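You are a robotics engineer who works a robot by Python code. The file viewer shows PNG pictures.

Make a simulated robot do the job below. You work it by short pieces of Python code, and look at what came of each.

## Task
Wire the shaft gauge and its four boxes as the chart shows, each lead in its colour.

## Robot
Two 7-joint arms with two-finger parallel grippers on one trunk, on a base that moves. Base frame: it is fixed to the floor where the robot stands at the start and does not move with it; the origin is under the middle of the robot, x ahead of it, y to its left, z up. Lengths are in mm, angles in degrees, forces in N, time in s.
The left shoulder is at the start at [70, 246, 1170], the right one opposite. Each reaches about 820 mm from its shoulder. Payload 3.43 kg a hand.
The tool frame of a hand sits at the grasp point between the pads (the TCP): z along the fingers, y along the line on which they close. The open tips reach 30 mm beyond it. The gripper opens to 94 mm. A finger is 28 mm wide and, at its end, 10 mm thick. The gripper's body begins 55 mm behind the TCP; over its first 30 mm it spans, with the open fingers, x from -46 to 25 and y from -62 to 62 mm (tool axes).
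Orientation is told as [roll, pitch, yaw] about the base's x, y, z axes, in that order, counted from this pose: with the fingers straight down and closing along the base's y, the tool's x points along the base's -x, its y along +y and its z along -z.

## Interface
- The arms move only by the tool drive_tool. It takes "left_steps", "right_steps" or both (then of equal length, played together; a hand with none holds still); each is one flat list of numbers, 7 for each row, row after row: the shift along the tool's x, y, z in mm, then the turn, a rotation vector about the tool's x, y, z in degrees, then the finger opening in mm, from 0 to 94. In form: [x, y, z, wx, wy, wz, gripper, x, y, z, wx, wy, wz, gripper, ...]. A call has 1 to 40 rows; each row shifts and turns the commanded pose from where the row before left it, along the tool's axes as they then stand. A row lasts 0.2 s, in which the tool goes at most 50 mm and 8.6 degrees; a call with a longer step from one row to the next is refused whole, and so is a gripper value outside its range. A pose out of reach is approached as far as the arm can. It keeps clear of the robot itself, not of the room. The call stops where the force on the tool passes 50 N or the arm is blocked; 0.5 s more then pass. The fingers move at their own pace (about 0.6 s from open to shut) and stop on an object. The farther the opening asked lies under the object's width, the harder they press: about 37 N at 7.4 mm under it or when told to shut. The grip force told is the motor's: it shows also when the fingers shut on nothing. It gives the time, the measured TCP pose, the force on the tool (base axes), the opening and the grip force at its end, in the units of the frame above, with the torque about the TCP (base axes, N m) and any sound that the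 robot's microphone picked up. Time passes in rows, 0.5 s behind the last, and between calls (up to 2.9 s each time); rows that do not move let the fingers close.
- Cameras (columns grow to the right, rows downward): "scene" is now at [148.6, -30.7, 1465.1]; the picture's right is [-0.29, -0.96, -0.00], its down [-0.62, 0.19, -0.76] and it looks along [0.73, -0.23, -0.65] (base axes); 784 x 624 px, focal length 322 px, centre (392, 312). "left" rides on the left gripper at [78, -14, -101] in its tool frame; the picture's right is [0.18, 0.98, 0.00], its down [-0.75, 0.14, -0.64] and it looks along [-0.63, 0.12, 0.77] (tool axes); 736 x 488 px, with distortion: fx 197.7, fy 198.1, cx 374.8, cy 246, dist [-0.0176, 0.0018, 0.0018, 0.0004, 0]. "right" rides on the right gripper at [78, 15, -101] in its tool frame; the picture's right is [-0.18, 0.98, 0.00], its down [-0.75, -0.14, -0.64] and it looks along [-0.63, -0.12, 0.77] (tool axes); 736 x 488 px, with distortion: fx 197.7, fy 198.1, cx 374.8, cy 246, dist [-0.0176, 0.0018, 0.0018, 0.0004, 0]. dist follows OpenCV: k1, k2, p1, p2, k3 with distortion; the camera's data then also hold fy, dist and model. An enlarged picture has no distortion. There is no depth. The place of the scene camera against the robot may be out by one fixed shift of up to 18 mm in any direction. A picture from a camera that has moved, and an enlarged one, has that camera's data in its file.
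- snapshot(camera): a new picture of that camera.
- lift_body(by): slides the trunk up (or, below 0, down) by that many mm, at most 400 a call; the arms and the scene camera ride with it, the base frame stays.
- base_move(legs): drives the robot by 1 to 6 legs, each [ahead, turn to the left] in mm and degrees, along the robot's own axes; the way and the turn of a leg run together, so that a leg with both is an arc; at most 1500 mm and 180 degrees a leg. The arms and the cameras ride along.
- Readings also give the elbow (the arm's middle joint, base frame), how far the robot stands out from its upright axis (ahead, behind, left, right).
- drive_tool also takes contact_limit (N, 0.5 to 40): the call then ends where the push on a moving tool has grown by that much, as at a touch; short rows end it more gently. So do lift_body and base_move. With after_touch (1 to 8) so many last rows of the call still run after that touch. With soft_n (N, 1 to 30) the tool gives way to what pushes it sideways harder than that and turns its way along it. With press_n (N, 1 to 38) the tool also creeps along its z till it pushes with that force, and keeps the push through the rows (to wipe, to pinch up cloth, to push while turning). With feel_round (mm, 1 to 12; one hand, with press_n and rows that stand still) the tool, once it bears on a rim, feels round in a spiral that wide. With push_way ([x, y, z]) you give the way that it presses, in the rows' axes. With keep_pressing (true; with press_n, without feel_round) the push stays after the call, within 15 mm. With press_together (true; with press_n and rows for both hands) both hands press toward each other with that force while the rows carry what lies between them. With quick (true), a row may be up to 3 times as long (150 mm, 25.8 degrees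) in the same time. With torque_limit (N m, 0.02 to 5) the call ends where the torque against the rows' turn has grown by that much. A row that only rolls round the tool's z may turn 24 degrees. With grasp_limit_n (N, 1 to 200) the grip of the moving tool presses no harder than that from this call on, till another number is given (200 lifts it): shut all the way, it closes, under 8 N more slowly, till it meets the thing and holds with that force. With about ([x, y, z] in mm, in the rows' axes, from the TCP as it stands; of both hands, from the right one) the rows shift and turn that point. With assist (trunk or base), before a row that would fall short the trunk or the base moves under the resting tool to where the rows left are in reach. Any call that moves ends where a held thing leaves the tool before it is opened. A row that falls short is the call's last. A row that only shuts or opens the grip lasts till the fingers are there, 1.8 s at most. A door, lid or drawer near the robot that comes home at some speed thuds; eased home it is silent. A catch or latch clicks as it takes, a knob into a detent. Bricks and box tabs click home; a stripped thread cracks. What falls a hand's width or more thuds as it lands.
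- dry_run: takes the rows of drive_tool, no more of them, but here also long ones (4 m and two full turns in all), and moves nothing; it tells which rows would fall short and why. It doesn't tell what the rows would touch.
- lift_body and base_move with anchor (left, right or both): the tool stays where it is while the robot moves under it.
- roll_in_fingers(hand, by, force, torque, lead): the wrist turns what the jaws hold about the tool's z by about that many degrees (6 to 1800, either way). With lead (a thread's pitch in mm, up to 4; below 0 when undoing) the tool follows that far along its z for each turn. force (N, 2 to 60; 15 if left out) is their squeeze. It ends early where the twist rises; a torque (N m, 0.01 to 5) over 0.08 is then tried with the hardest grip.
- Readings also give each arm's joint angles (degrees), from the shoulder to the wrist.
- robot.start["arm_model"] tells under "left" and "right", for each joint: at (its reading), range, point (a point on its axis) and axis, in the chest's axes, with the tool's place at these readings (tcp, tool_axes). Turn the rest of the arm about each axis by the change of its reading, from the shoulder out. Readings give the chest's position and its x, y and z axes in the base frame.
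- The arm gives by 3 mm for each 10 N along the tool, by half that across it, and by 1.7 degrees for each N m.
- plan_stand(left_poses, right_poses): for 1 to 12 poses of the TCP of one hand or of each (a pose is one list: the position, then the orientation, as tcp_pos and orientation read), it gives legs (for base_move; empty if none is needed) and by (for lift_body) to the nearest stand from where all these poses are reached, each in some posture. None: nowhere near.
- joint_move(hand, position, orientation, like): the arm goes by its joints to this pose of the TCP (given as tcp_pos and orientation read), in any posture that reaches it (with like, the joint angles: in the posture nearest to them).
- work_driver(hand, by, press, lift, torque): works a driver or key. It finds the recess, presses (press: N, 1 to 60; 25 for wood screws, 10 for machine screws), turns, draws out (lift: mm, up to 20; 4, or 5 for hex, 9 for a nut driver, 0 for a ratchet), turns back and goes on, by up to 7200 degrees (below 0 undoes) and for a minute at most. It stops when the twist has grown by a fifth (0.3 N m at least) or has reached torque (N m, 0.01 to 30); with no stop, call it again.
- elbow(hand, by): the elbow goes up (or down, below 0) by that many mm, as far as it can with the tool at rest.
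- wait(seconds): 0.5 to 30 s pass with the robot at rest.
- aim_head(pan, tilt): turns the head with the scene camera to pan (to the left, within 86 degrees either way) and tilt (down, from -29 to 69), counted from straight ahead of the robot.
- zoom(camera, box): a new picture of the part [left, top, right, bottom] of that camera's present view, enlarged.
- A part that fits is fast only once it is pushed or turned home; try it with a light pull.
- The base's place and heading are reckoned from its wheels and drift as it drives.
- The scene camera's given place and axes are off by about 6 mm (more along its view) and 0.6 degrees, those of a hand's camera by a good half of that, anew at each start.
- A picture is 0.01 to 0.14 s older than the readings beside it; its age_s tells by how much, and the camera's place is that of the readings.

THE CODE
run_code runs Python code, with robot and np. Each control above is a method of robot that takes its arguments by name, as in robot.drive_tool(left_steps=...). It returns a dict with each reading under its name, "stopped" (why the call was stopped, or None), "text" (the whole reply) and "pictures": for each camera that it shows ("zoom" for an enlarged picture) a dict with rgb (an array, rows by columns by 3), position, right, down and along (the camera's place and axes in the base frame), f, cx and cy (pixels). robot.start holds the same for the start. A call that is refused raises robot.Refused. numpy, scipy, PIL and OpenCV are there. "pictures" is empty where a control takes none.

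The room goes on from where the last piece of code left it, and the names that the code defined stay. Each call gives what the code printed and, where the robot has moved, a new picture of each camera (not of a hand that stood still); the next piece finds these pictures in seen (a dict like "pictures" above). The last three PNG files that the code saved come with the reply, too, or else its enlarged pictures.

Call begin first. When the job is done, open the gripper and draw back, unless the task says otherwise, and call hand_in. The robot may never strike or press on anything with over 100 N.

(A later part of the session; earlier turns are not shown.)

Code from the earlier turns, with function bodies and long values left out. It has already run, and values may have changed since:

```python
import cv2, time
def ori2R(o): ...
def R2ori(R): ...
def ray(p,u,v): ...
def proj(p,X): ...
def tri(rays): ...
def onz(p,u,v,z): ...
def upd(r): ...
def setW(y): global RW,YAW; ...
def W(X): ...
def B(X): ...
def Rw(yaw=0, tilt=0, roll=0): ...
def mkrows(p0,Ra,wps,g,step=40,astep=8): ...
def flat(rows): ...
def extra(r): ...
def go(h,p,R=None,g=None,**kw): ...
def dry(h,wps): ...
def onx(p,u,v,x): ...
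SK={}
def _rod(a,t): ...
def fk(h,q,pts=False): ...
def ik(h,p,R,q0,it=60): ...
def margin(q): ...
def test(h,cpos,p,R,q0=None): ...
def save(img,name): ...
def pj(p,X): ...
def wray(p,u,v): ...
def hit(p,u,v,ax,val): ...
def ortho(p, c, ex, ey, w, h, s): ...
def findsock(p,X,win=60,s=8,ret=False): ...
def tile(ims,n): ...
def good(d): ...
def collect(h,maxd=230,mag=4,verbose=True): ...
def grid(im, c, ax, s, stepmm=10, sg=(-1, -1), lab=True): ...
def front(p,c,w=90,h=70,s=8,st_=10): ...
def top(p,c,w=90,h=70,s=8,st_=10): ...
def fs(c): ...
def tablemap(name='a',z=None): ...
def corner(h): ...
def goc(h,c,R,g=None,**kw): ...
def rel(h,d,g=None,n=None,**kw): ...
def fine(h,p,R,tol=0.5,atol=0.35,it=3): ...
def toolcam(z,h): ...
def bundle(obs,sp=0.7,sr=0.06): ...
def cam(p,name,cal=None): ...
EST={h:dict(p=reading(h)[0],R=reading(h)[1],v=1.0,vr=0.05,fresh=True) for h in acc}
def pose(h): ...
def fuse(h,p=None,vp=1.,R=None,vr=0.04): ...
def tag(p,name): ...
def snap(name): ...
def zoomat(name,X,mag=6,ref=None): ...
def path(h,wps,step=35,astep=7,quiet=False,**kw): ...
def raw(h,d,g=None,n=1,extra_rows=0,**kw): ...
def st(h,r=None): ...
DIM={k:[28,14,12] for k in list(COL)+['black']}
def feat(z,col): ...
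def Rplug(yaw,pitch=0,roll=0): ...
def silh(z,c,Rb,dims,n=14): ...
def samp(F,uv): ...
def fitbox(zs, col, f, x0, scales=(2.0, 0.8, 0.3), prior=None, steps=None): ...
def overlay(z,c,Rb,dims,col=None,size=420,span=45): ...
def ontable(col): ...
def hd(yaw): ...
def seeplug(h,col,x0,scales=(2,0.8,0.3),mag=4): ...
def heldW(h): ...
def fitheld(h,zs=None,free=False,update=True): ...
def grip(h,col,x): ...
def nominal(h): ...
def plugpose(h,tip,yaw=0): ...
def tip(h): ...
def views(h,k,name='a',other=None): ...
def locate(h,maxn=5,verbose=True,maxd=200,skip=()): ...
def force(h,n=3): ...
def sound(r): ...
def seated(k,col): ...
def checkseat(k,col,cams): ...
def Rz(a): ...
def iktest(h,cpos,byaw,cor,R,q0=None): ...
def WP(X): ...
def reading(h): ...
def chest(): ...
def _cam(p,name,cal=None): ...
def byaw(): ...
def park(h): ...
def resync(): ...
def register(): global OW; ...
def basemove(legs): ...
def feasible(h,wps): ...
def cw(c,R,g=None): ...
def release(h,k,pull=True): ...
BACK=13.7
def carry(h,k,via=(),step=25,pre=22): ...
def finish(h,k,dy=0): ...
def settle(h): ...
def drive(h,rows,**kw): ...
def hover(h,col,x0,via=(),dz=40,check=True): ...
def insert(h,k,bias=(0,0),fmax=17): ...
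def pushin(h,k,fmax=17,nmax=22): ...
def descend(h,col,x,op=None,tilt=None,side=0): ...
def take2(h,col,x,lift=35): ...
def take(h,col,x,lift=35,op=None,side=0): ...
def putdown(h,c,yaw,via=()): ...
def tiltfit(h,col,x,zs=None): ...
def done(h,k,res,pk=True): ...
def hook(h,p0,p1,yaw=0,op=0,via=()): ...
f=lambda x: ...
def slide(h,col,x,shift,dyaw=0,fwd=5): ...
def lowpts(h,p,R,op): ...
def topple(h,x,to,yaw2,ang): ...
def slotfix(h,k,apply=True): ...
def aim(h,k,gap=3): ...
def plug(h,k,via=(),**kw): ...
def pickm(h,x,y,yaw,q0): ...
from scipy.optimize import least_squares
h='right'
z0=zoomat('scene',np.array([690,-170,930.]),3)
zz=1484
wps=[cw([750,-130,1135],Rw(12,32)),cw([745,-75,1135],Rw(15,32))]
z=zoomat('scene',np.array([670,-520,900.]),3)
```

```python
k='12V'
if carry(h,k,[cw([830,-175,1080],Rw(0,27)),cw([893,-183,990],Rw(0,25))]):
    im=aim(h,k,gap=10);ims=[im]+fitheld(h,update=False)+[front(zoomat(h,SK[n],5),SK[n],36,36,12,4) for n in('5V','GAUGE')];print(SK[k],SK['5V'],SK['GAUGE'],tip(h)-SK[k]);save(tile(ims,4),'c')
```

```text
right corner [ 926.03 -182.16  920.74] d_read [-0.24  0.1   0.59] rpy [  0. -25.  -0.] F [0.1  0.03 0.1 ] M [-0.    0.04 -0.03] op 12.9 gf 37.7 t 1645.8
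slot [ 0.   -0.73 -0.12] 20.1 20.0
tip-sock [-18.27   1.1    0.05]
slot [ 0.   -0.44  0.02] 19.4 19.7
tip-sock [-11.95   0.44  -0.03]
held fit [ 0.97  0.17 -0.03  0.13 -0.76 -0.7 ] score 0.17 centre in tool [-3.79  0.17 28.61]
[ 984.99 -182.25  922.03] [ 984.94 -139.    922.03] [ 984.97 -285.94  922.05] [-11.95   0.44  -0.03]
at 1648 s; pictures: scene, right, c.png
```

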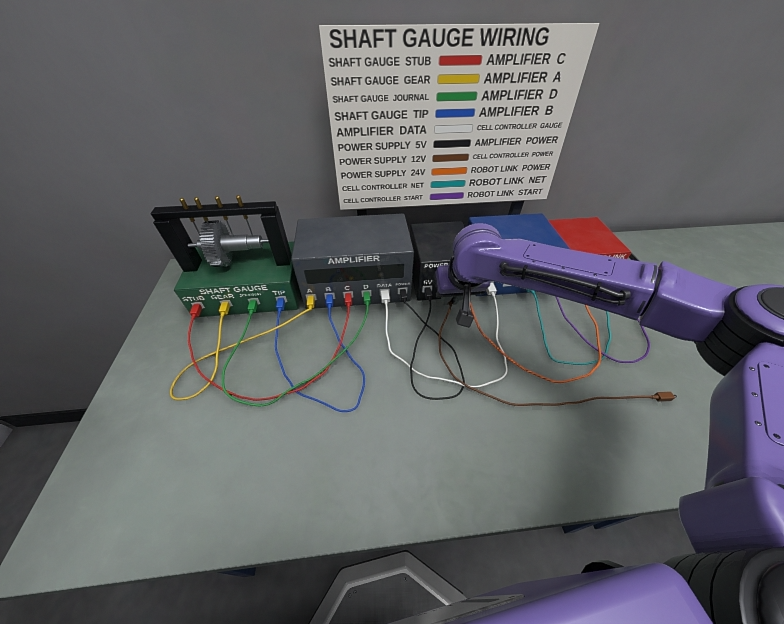

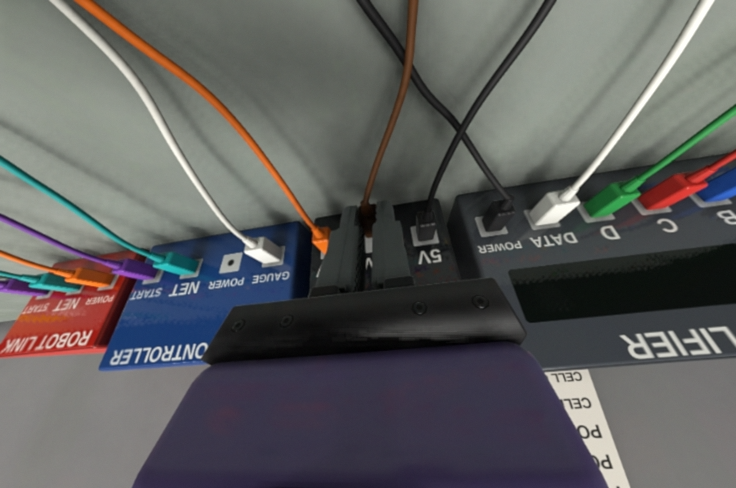

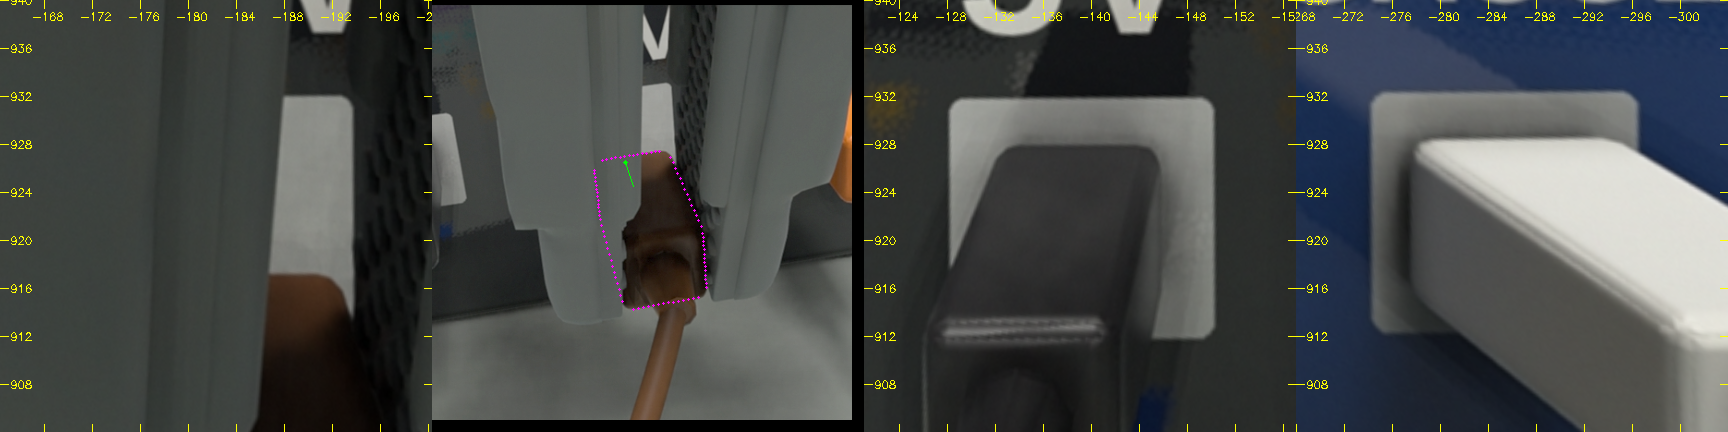

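```python
res=insert(h,k);print(res);done(h,k,res)
if res=='home': tablemap()
```

```text
[ 0.6 -0.  -0.1] [-2.5  0.7 -0.1] [0.01 0.07 0.02]
   [ 2.1 -0.  -0.1] [-3.7  0.5 -0.4] [0.   0.13 0.  ]
   [ 3.6 -0.  -0.1] [-5.8  0.2 -0.3] [-0.    0.15  0.02]
   [ 5.1 -0.  -0.1] [-6.5  1.7 -1.7] [0.02 0.24 0.1 ]
   [ 6.6  0.4 -0.5] [-8.5  0.6 -2.1] [0.01 0.3  0.04]
   [ 8.1  0.4 -1. ] [-10.4   0.1  -1. ] [-0.01  0.25  0.01]
   >> heard: snap
   [ 9.6  0.4 -1. ] [-8.   0.2 -0.5] [0.02 0.21 0.05]
   [11.1  0.4 -1. ] [-8.6  0.2 -0.5] [0.   0.22 0.  ]
   [12.6  0.4 -1. ] [-12.1   0.   -1. ] [-0.02  0.26  0.01]
   [14.1  0.4 -1. ] [-14.6   0.2  -0.8] [0.01 0.31 0.  ]
   [15.6  0.4 -1. ] [-16.8  -1.   -0.7] [-0.06  0.35 -0.04]
   [17.1  0.4 -1. ] [-20.9  -2.   -1.3] [-0.04  0.42 -0.05]
snap True unloaded depth 9.1 of 9.5
home
pull [2.23 0.07 2.68] 6.884223743656094
right corner [ 912.17 -182.11  957.21] d_read [ 1.21 -0.82 -0.38] rpy [  0. -25.  -0.] F [-0.66  0.42  0.3 ] M [ 0.02 -0.04  0.  ] op 19.9 gf 0.3 t 1670.5
locate right [-0.73 -0.55 -0.35 -0.03  0.05 -0.08] ['CPOW'] maxres 0.02
seat 12V brown [-0.25  0.09 -0.13 -1.29] score 0.27
seat 12V brown [ 0.89 -0.06  0.01  4.9 ] score 0.35
at 1675 s; pictures: scene, right, b.png, a.png
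```

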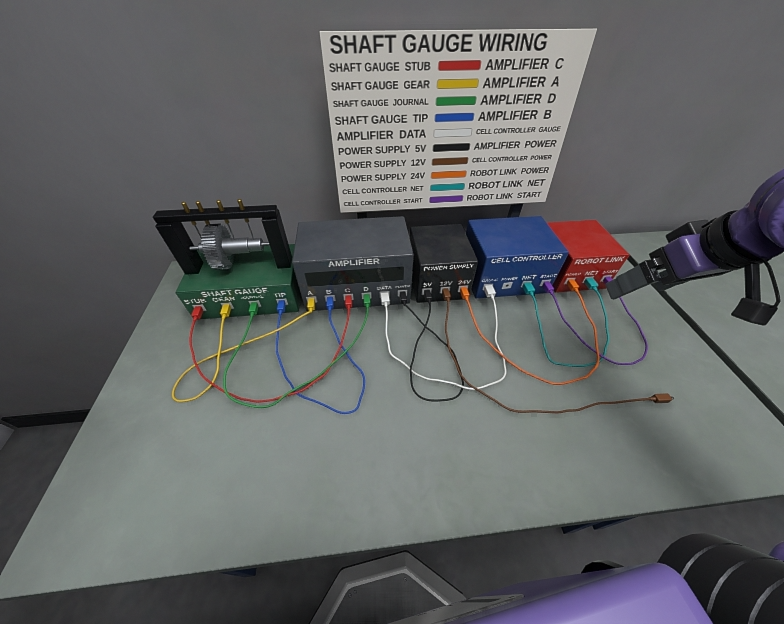

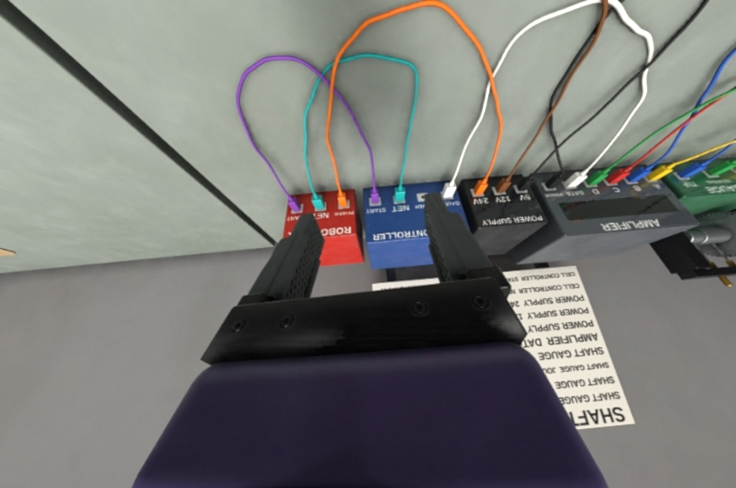

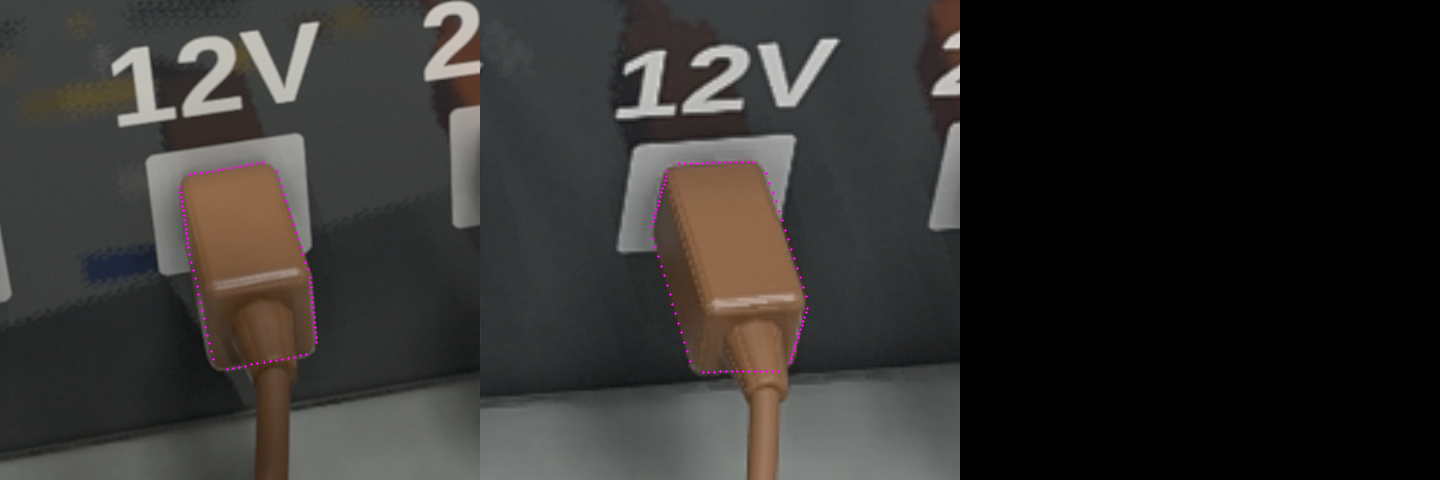

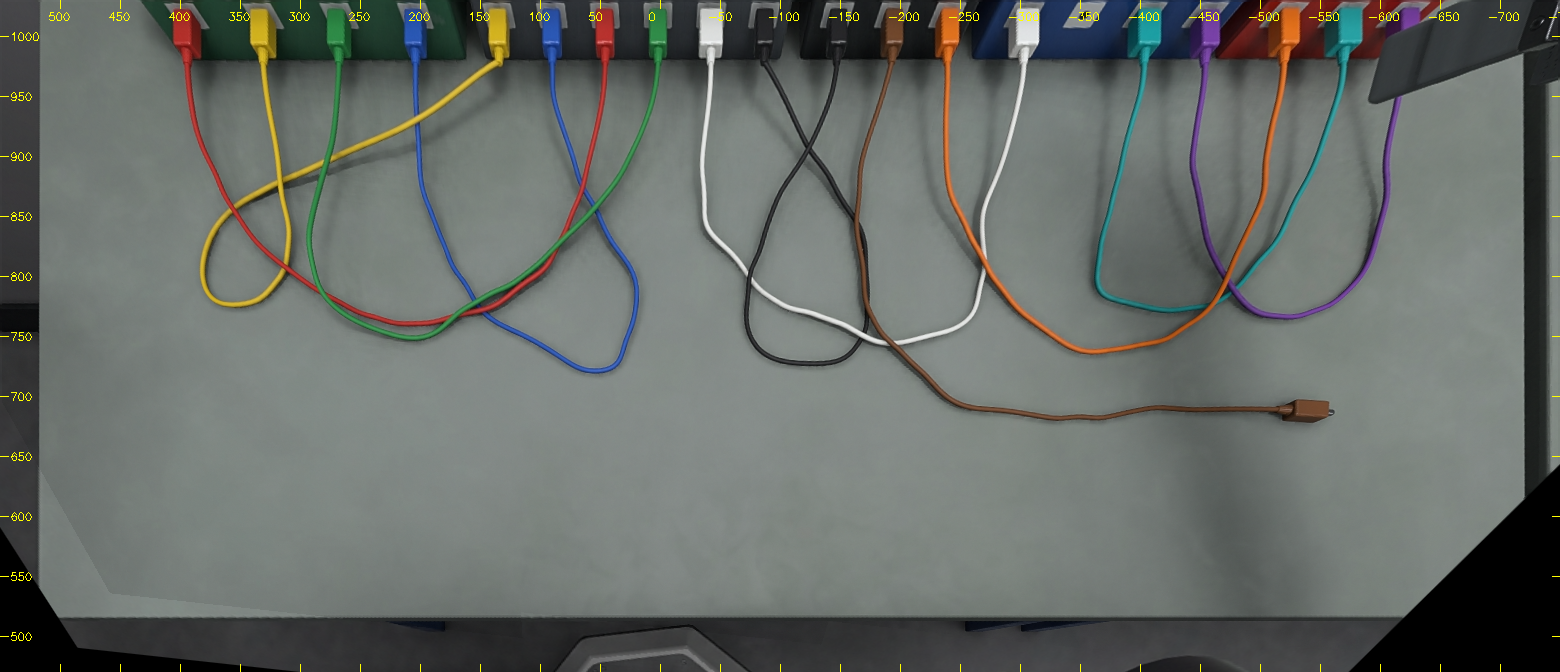

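```python
x,ims=hover(h,'brown',[687,-539,-91],via=[cw([740,-520,1040],Rw(-50,25),30)])
if x is not None: save(tile(ims,3),'b')
```

```text
plug scene brown [ 687.85 -539.17  -93.83] score 0.41
right corner [ 689.41 -518.27  922.85] d_read [ 0.31 -1.96 -0.12] rpy [ -0.   -25.   -93.83] F [-0.75  0.39  0.  ] M [0.03 0.05 0.03] op 24.9 gf 0.1 t 1679.6
q [94.3, 110.1, 78.5, 121.4, -79.8, -115.5, 151.0]
no sockets
plug right brown [ 688.02 -538.74  -93.95] score 0.27
at 1680 s; pictures: scene, right, b.png
```

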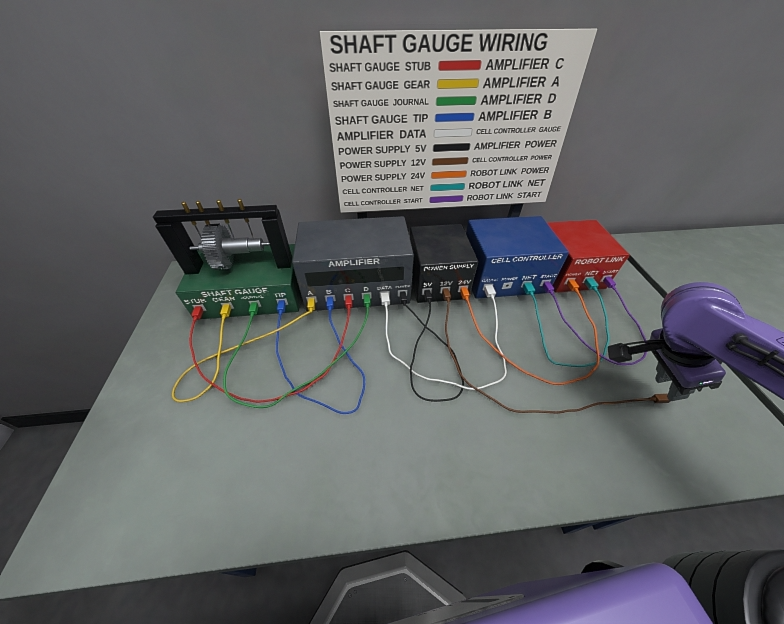

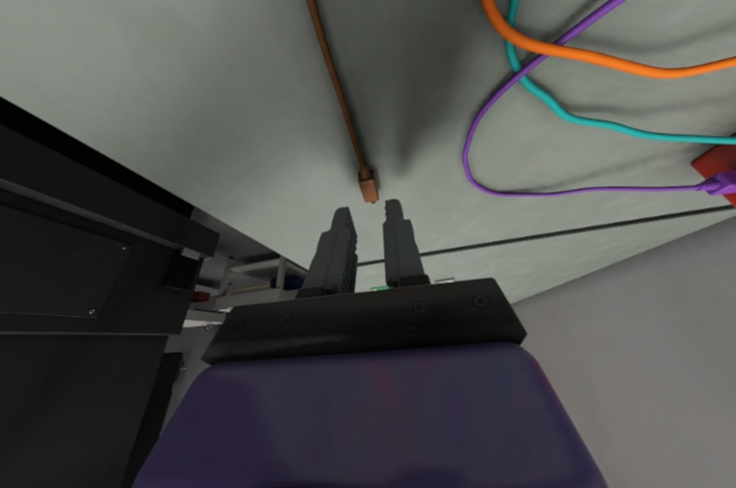

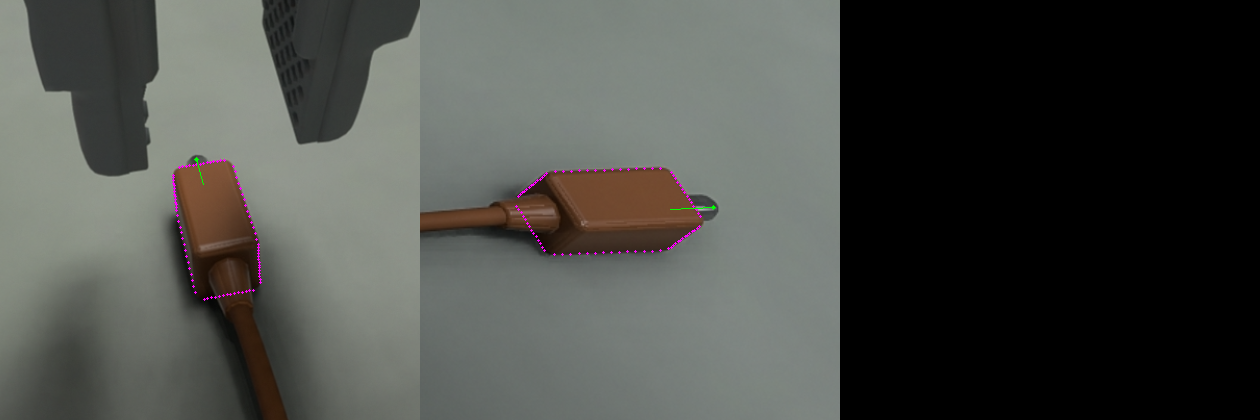

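```python
i2=take(h,'brown',x)
if i2:
    save(tile(i2,3),'b');k='CPOW'
    if carry(h,k,[cw([700,-520,1000],Rw(-75,25)),cw([750,-440,1150],Rw(-25,30)),cw([840,-340,1130],Rw(0,28)),cw([893,-333,995],Rw(0,25))]):
        im=aim(h,k,gap=10);ims=[im]+fitheld(h,update=False)+[front(zoomat(h,SK[n],5),SK[n],36,36,12,4) for n in('GAUGE','CSTART')];print(SK[k],SK['GAUGE'],SK['CSTART'],tip(h)-SK[k]);save(tile(ims,4),'c')
```

```text
no sockets
right corner [ 689.11 -524.9   882.91] d_read [ 0.34 -0.44 -0.28] rpy [  0.02 -24.99 -94.02] F [ 0.44 -0.07  0.3 ] M [-0.02 -0.02 -0.02] op 23.1 gf 0.0 t 1685.3
plug right brown [ 688.13 -538.56  -94.03] score 0.25
shift since hover [ 0.11  0.19 -0.08]
right corner [ 689.11 -524.9   882.91] d_read [ 0.43 -0.41 -0.38] rpy [  0.02 -24.99 -94.02] F [0.1  0.03 0.1 ] M [-0.    0.01  0.01] op 12.6 gf 36.6 t 1686.3
right corner [ 689.32 -525.13  917.84] d_read [ 1.4  -1.59 -0.51] rpy [  0.02 -24.99 -94.02] F [-0.54  0.04  0.2 ] M [-0.    0.01 -0.02] op 12.6 gf 36.9 t 1687.4
held fit [ 0.96  0.13 -0.05 -0.15 -0.73 -0.09] score 0.17 centre in tool [-3.77  0.19 28.76]
right corner [ 927.21 -334.57  920.1 ] d_read [ 0.88 -0.99 -0.27] rpy [  0. -25.  -0.] F [ 0.98 -0.11 -0.2 ] M [-0.02  0.02  0.  ] op 12.6 gf 37.6 t 1694.8
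no sockets
slot [0.   0.14 0.63] 16.4 18.6
tip-sock [-17.1   -0.17  -0.04]
slot [ 0.   -0.14 -0.02] 16.5 18.2
tip-sock [-11.86   0.4    0.17]
held fit [ 0.88  0.17 -0.05  0.16 -1.   -0.52] score 0.12 centre in tool [-3.8   0.17 28.89]
[ 985.12 -333.41  922.05] [ 984.97 -285.94  922.05] [ 985.27 -428.46  922.01] [-11.86   0.4    0.17]
at 1697 s; pictures: scene, right, b.png, c.png
```

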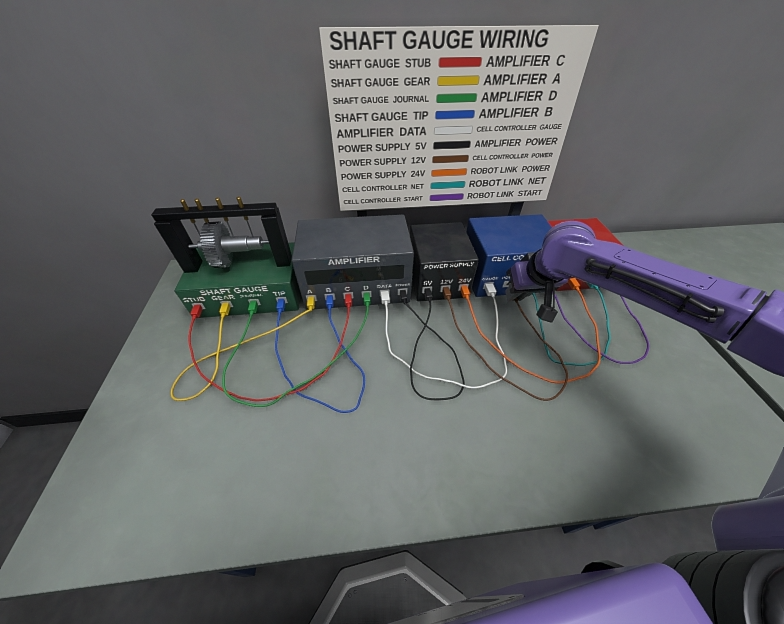

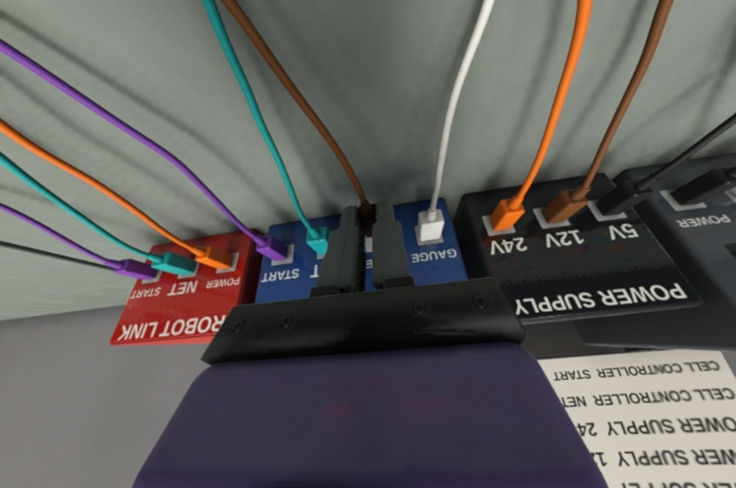

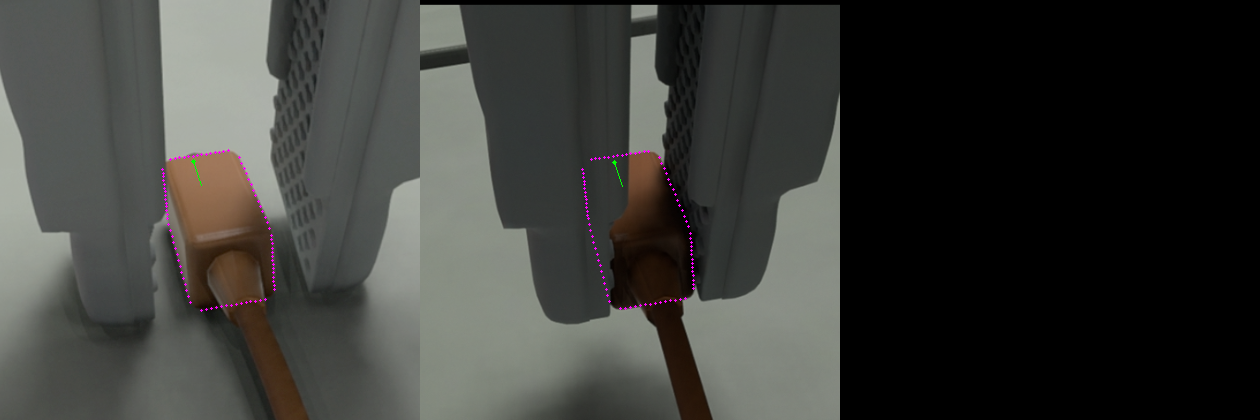

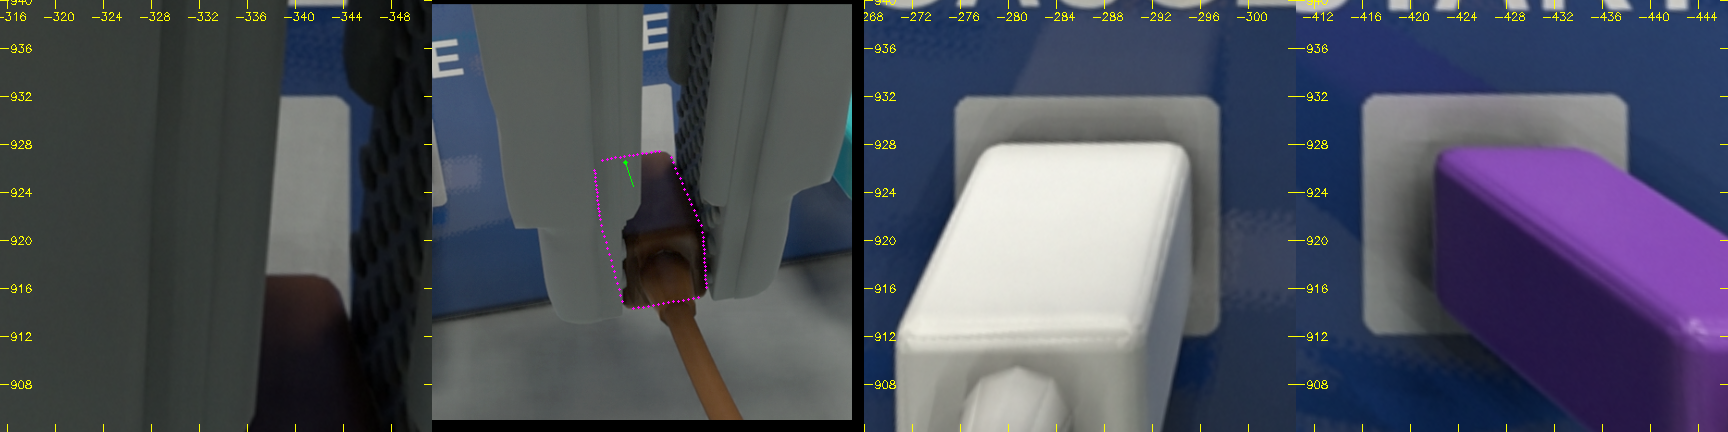

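```python
EST[h]['p'][0]-=2.0;slotfix(h,k);print(tip(h)-SK[k])
res=insert(h,k);print(res);done(h,k,res)
if res=='home': tablemap()
```

```text
slot [ 0.   -0.37 -0.89] 16.4 17.2
[-13.86   0.78   1.06]
   [ 0.6  0.  -0.2] [-1.2 -1.3  0.5] [-0.03  0.   -0.02]
   [ 2.1 -0.3 -0.2] [-2.  -0.2 -0. ] [-0.01  0.11  0.01]
   [ 3.6 -0.3 -0.2] [-4.1  0.2  0.1] [-0.02  0.15  0.02]
   [ 5.1 -0.3 -0.2] [-6.3 -0.6 -0.7] [-0.    0.18 -0.04]
   [ 6.6 -0.3 -0.2] [-8.3  0.8 -0.6] [-0.02  0.22  0.04]
   [ 8.1 -0.3 -0.2] [-9.   1.   0.9] [0.01 0.21 0.03]
   [ 9.6 -0.3 -0.2] [-10.8   1.    1. ] [0.03 0.25 0.03]
   >> heard: snap
   [11.1 -0.3 -0.2] [-7.7  0.2 -0.8] [0.04 0.22 0.02]
   [12.6 -0.3 -0.2] [-9.6 -0.7  1. ] [-0.03  0.15 -0.02]
   [14.1 -0.3 -0.2] [-12.7   0.1   1. ] [-0.01  0.19  0.02]
   [15.6 -0.3 -0.2] [-14.7  -0.9   1.4] [-0.01  0.27 -0.03]
   [17.1 -0.3  0.2] [-19.   -0.3   0.9] [-0.02  0.35  0.  ]
snap True unloaded depth 9.9 of 9.5
home
pull [ 2.32 -0.68  1.02] 6.151864332668197
right corner [ 911.22 -332.75  958.35] d_read [ 1.71  0.7  -1.21] rpy [  0. -25.  -0.] F [-0.02  0.41 -0.2 ] M [-0.02 -0.02  0.02] op 19.6 gf 0.0 t 1719.9
no sockets
seat CPOW brown [ 1.47 -0.28 -0.22 -0.91] score 0.26
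seat CPOW brown [ 1.03 -0.18  0.02 -4.17] score 0.35
at 1723 s; pictures: scene, right, b.png, a.png
```

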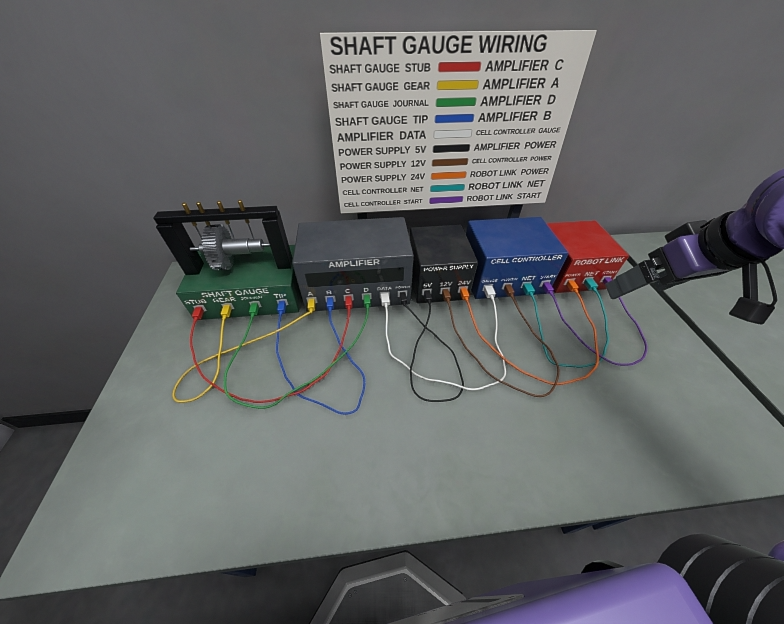

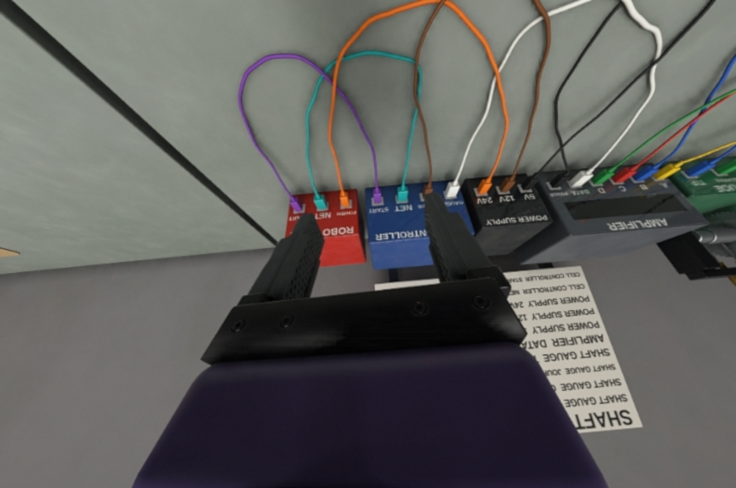

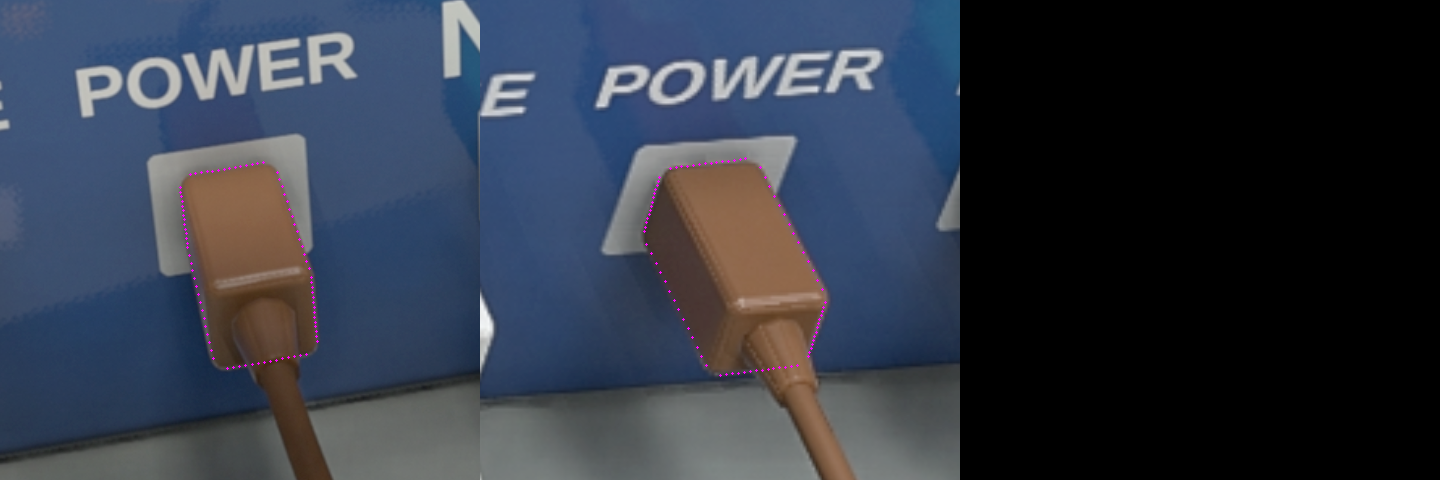

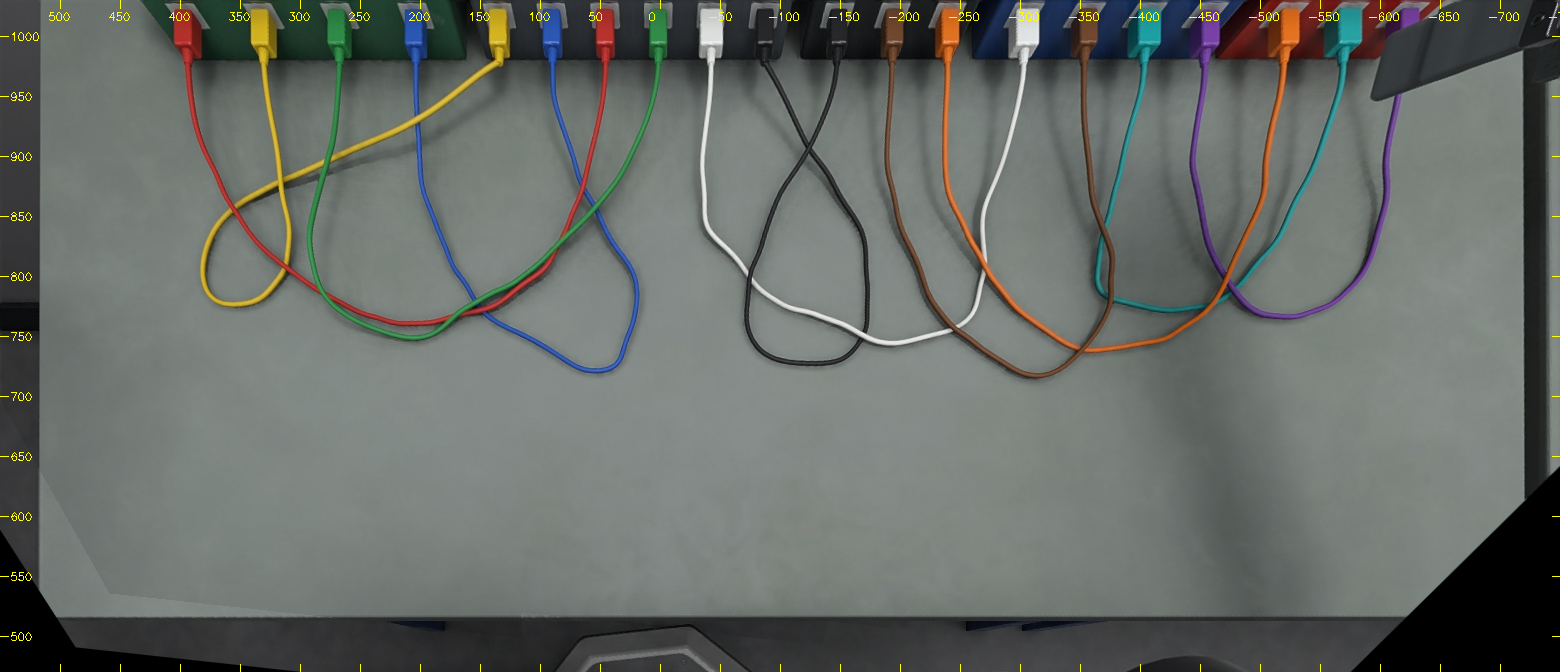

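```python
for hh,tgt in(('right',[690,-640,1150]),('left',[660,600,1150])):
    w=[(np.array(tgt,float),pose(hh)[1],90)];t=feasible(hh,w);print(hh,t[:100])
    if t.startswith('every'): path(hh,w,step=25)
upd(robot.wait(seconds=5))
COL=dict(STUB='red',C='red',GEAR='yellow',A='yellow',JOURNAL='green',D='green',TIP='blue',B='blue',DATA='white',GAUGE='white',APOW='black',CPOW='brown',RPOW='orange',CNET='teal',RNET='teal',CSTART='purple',RSTART='purple');COL.update({'5V':'black','12V':'brown','24V':'orange'})
ks=sorted(SK,key=lambda k:-SK[k][1]);ims=[]
for k in ks:
    z=zoomat('scene',SK[k],6);ims.append(ortho(z,SK[k]+[0,0,0],[0,-1,0],[0,0,-1],52,64,6))
print([im.shape for im in ims[:1]])
save(np.vstack([np.hstack(ims[i:i+5]) for i in range(0,20,5)]),'a')
save(robot.zoom(camera='scene',box=[305,10,605,230])['pictures']['zoom']['rgb'],'b')
for k in ks: checkseat(k,COL[k],['scene'])
```

```text
right every row is in reach
right corner [ 690.07 -639.1  1121.12] d_read [-0.4   0.3   0.92] rpy [  0.03 -25.     6.5 ] F [-0.73 -0.34  0.5 ] M [0.02 0.02 0.01] op 89.7 gf 0.1 t 1725.5
left every row is in reach
left corner [ 660.77  600.08 1119.19] d_read [-0.31  0.13  0.35] rpy [ -0.36 -25.     6.77] F [ 0.25 -0.13 -0.1 ] M [ 0.   -0.04 -0.01] op 90.1 gf 0.0 t 1726.6
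[(384, 312, 3)]
Traceback (most recent call last):
  File "code143", line 12, in <module>
    for k in ks: checkseat(k,COL[k],['scene'])
                 ~~~~~~~~~^^^^^^^^^^^^^^^^^^^^
  File "code36", line 15, in checkseat
    x,s=fitbox(zs,col,f,np.zeros(4),prior=lambda x:0.003*np.sum((x/[10,.3,.3,10])**2),steps=[1,.3,.3,2]);print('seat',k,col,x,'score %.2f'%s)
        ~~~~~~^^^^^^^^^^^^^^^^^^^^^^^^^^^^^^^^^^^^^^^^^^^^^^^^^^^^^^^^^^^^^^^^^^^^^^^^^^^^^^^^^^^^^^^^^^
  File "code29", line 28, in fitbox
    Fs=[feat(z,col) for z in zs];x=np.array(x0,float);steps=np.ones(len(x)) if steps is None else np.array(steps,float)
        ~~~~^^^^^^^
  File "code29", line 11, in feat
    t=np.array(COL[col],float);t=t/t.sum()-1/3;n=np.linalg.norm(t);t/=n
               ~~~^^^^^
KeyError: 'red'
at 1732 s; pictures: scene, right, left, a.png, b.png
```

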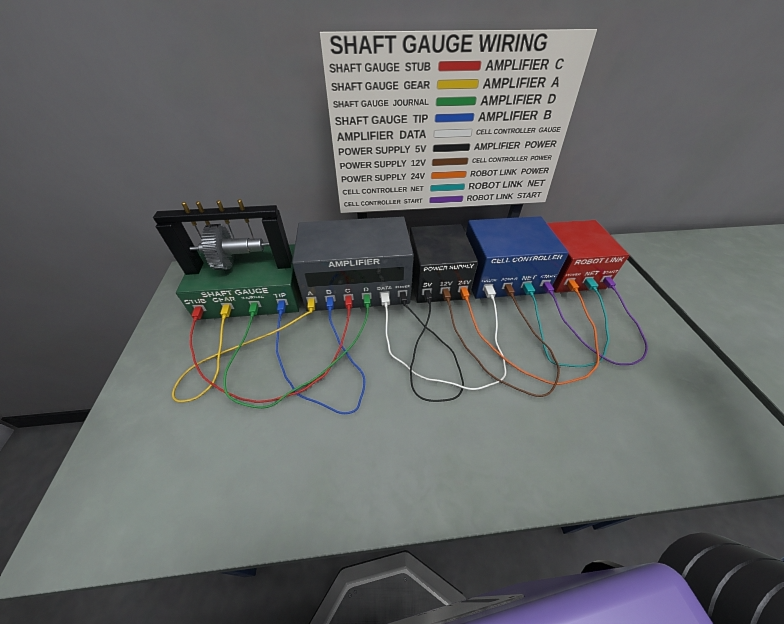

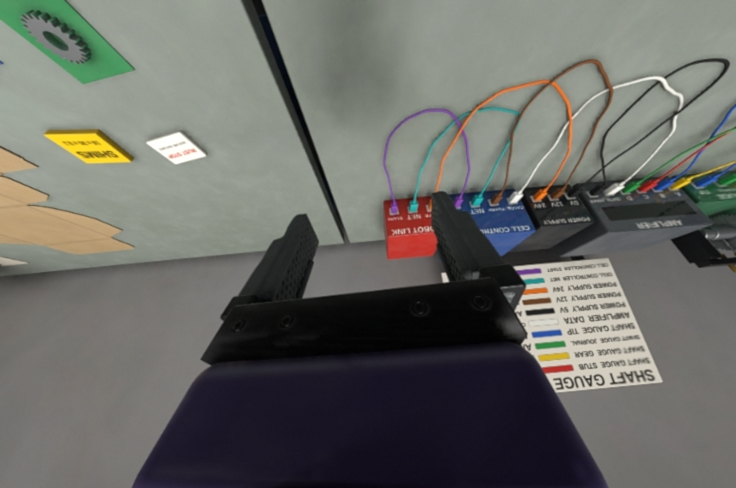

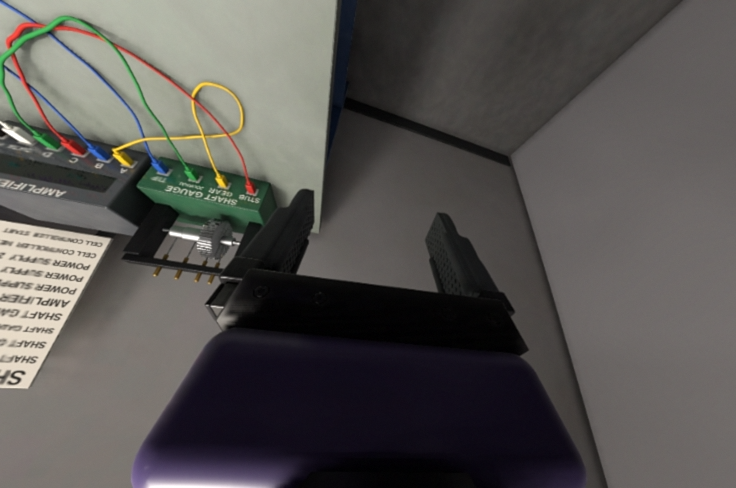

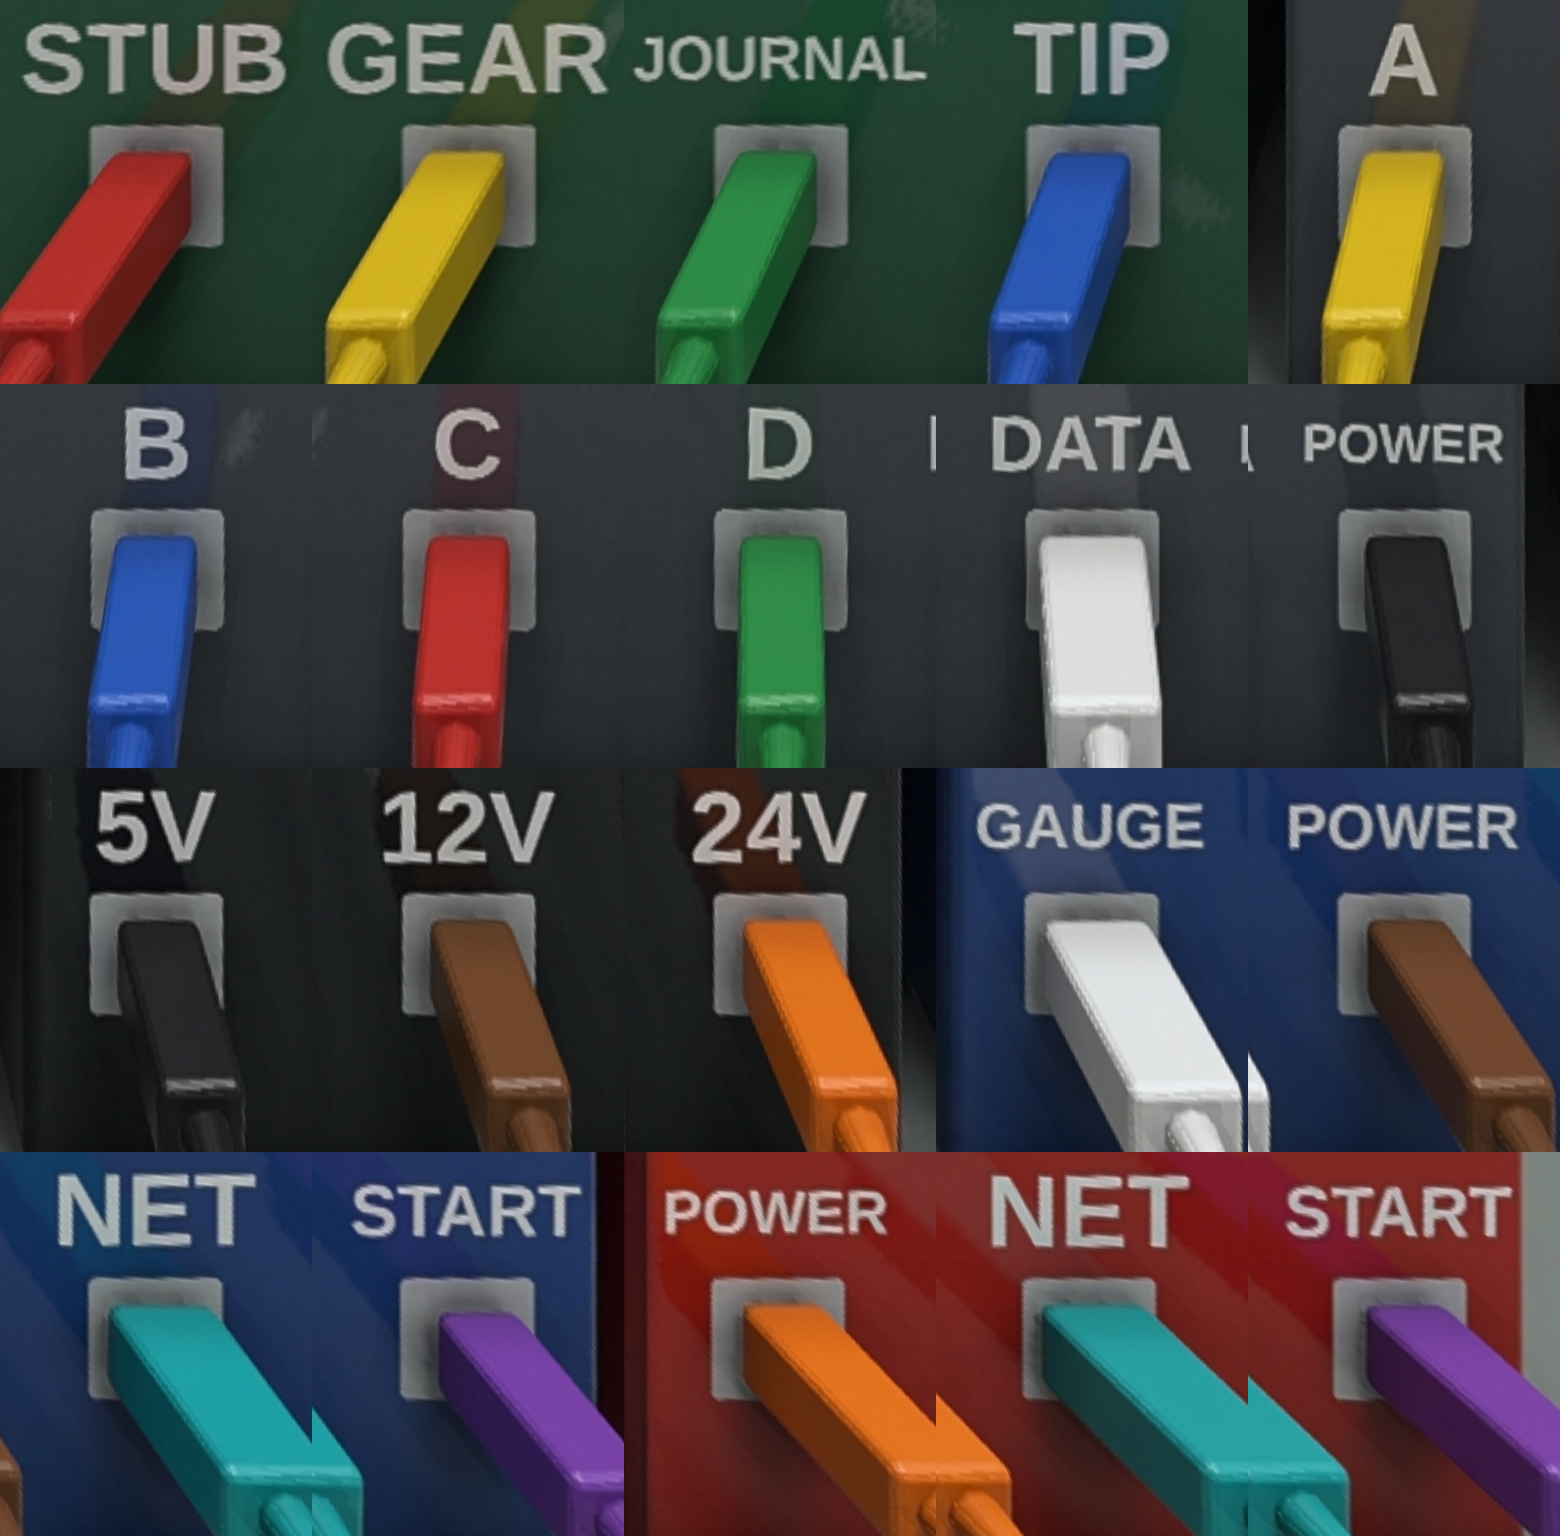

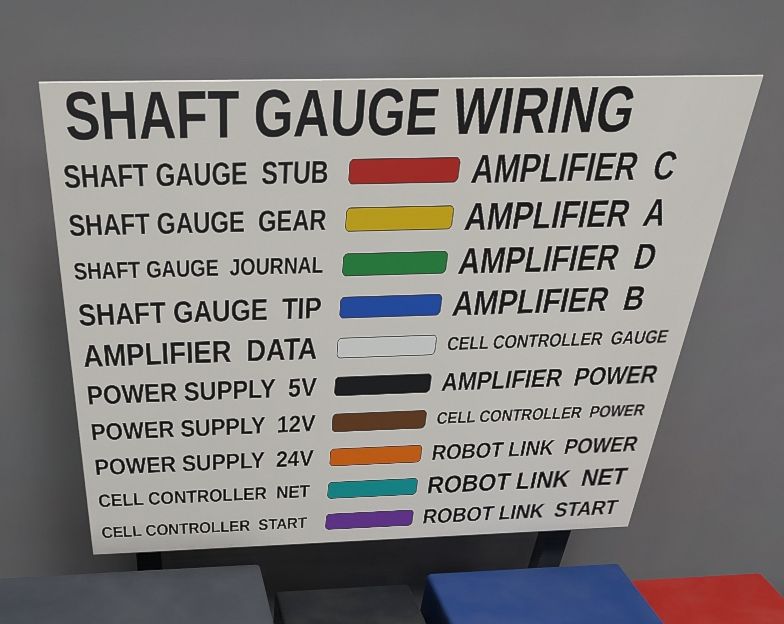

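```python
COL={'blue':(30,70,170),'red':(180,35,30),'green':(45,145,65),'yellow':(215,175,25),'orange':(225,110,25),'teal':(30,160,160),'purple':(115,55,165),'brown':(105,62,38)}
def platecorner(z,k,sg,s=12):
    c=SK[k]+np.array([0,sg*11,10]);im=ortho(z,c,[0,sg,0],[0,0,1],16,16,s);g=cv2.GaussianBlur(im.min(2).astype(np.float32),(0,0),1.2);N=(g.shape[0]-1)/2
    ix=lambda a:int(round(N+a*s))
    def edge(pr):
        d=-np.gradient(pr);lo,hi=ix(-3),ix(3);i=lo+np.argmax(d[lo:hi]);w=np.clip(d[i-3:i+4],0,None);return ((w*np.arange(i-3,i+4)).sum()/w.sum()-N)/s,d[i]
    ez,q2=edge(g[:,ix(-6):ix(-3.5)].mean(1));ey,q1=edge(g[ix(ez-3):ix(ez-1.5)].mean(0));ez,q2=edge(g[:,ix(ey-4):ix(ey-1.8)].mean(1))
    return c,c+[0,sg*ey,ez],min(q1,q2)
def platefix(h,ks):
    ref=snap(h);o=cam(ref,h)[0];rs=[]
    for n in ks:
        z=zoomat(h,SK[n]+[0,0,5],5,ref)
        if z is None: continue
        a=[platecorner(z,n,sg) for sg in(1,-1)]
        if min(a[0][2],a[1][2])>5 and abs(a[0][1][1]-a[1][1][1]-22)<0.8: rs+=[(c,(m-o)/np.linalg.norm(m-o)) for c,m,q in a];print(' ',n,a[0][1]-a[0][0],a[1][1]-a[1][0])
    if len(rs)<2: print('too few');return
    s=least_squares(lambda x:np.r_[np.concatenate([np.cross(X-o-x,d)/0.15 for X,d in rs]),x/2],np.zeros(3),loss='soft_l1')
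    EST[h]['p']=EST[h]['p']+s.x;print('platefix',s.x,'maxres %.2f'%(np.abs(s.fun[:-3]).max()*0.15))
h='right';k='CSTART';R=Rw(0,25)
gc=np.array([SK[k][0]-DIM['purple'][0]/2-1.3-BACK,SK[k][1],SK[k][2]-6.9]);print(gc)
wps=[cw([860,-440,1040],R,60),cw(gc+[-42,0,45],R,60)];print(feasible(h,wps)[:100])
path(h,wps,step=20);settle(h);platefix(h,['CPOW','CNET','CSTART','RPOW','GAUGE','RNET'])
save(tile([front(zoomat(h,SK[n],5),SK[n],36,36,12,4) for n in('CPOW','CSTART','RPOW')],3),'c')
```

```text
[ 956.52 -428.46  915.11]
every row is in reach
right corner [ 915.09 -429.16  959.36] d_read [ 0.1  -0.1  -0.13] rpy [ -0.24 -25.     0.23] F [ 0.26  0.19 -0.4 ] M [ 0.01  0.   -0.02] op 60.2 gf 0.0 t 1736.1
  CPOW [ 0.   -1.14  1.2 ] [ 0.  -1.2  1.2]
  CSTART [0.   0.03 1.22] [ 0.   -0.14  1.22]
  GAUGE [ 0.   -1.52  1.21] [ 0.   -1.69  1.2 ]
  RNET [0.   1.3  1.22] [0.   1.28 1.28]
platefix [-2.1   0.22  0.12] maxres 0.20
at 1736 s; pictures: scene, right, c.png
```

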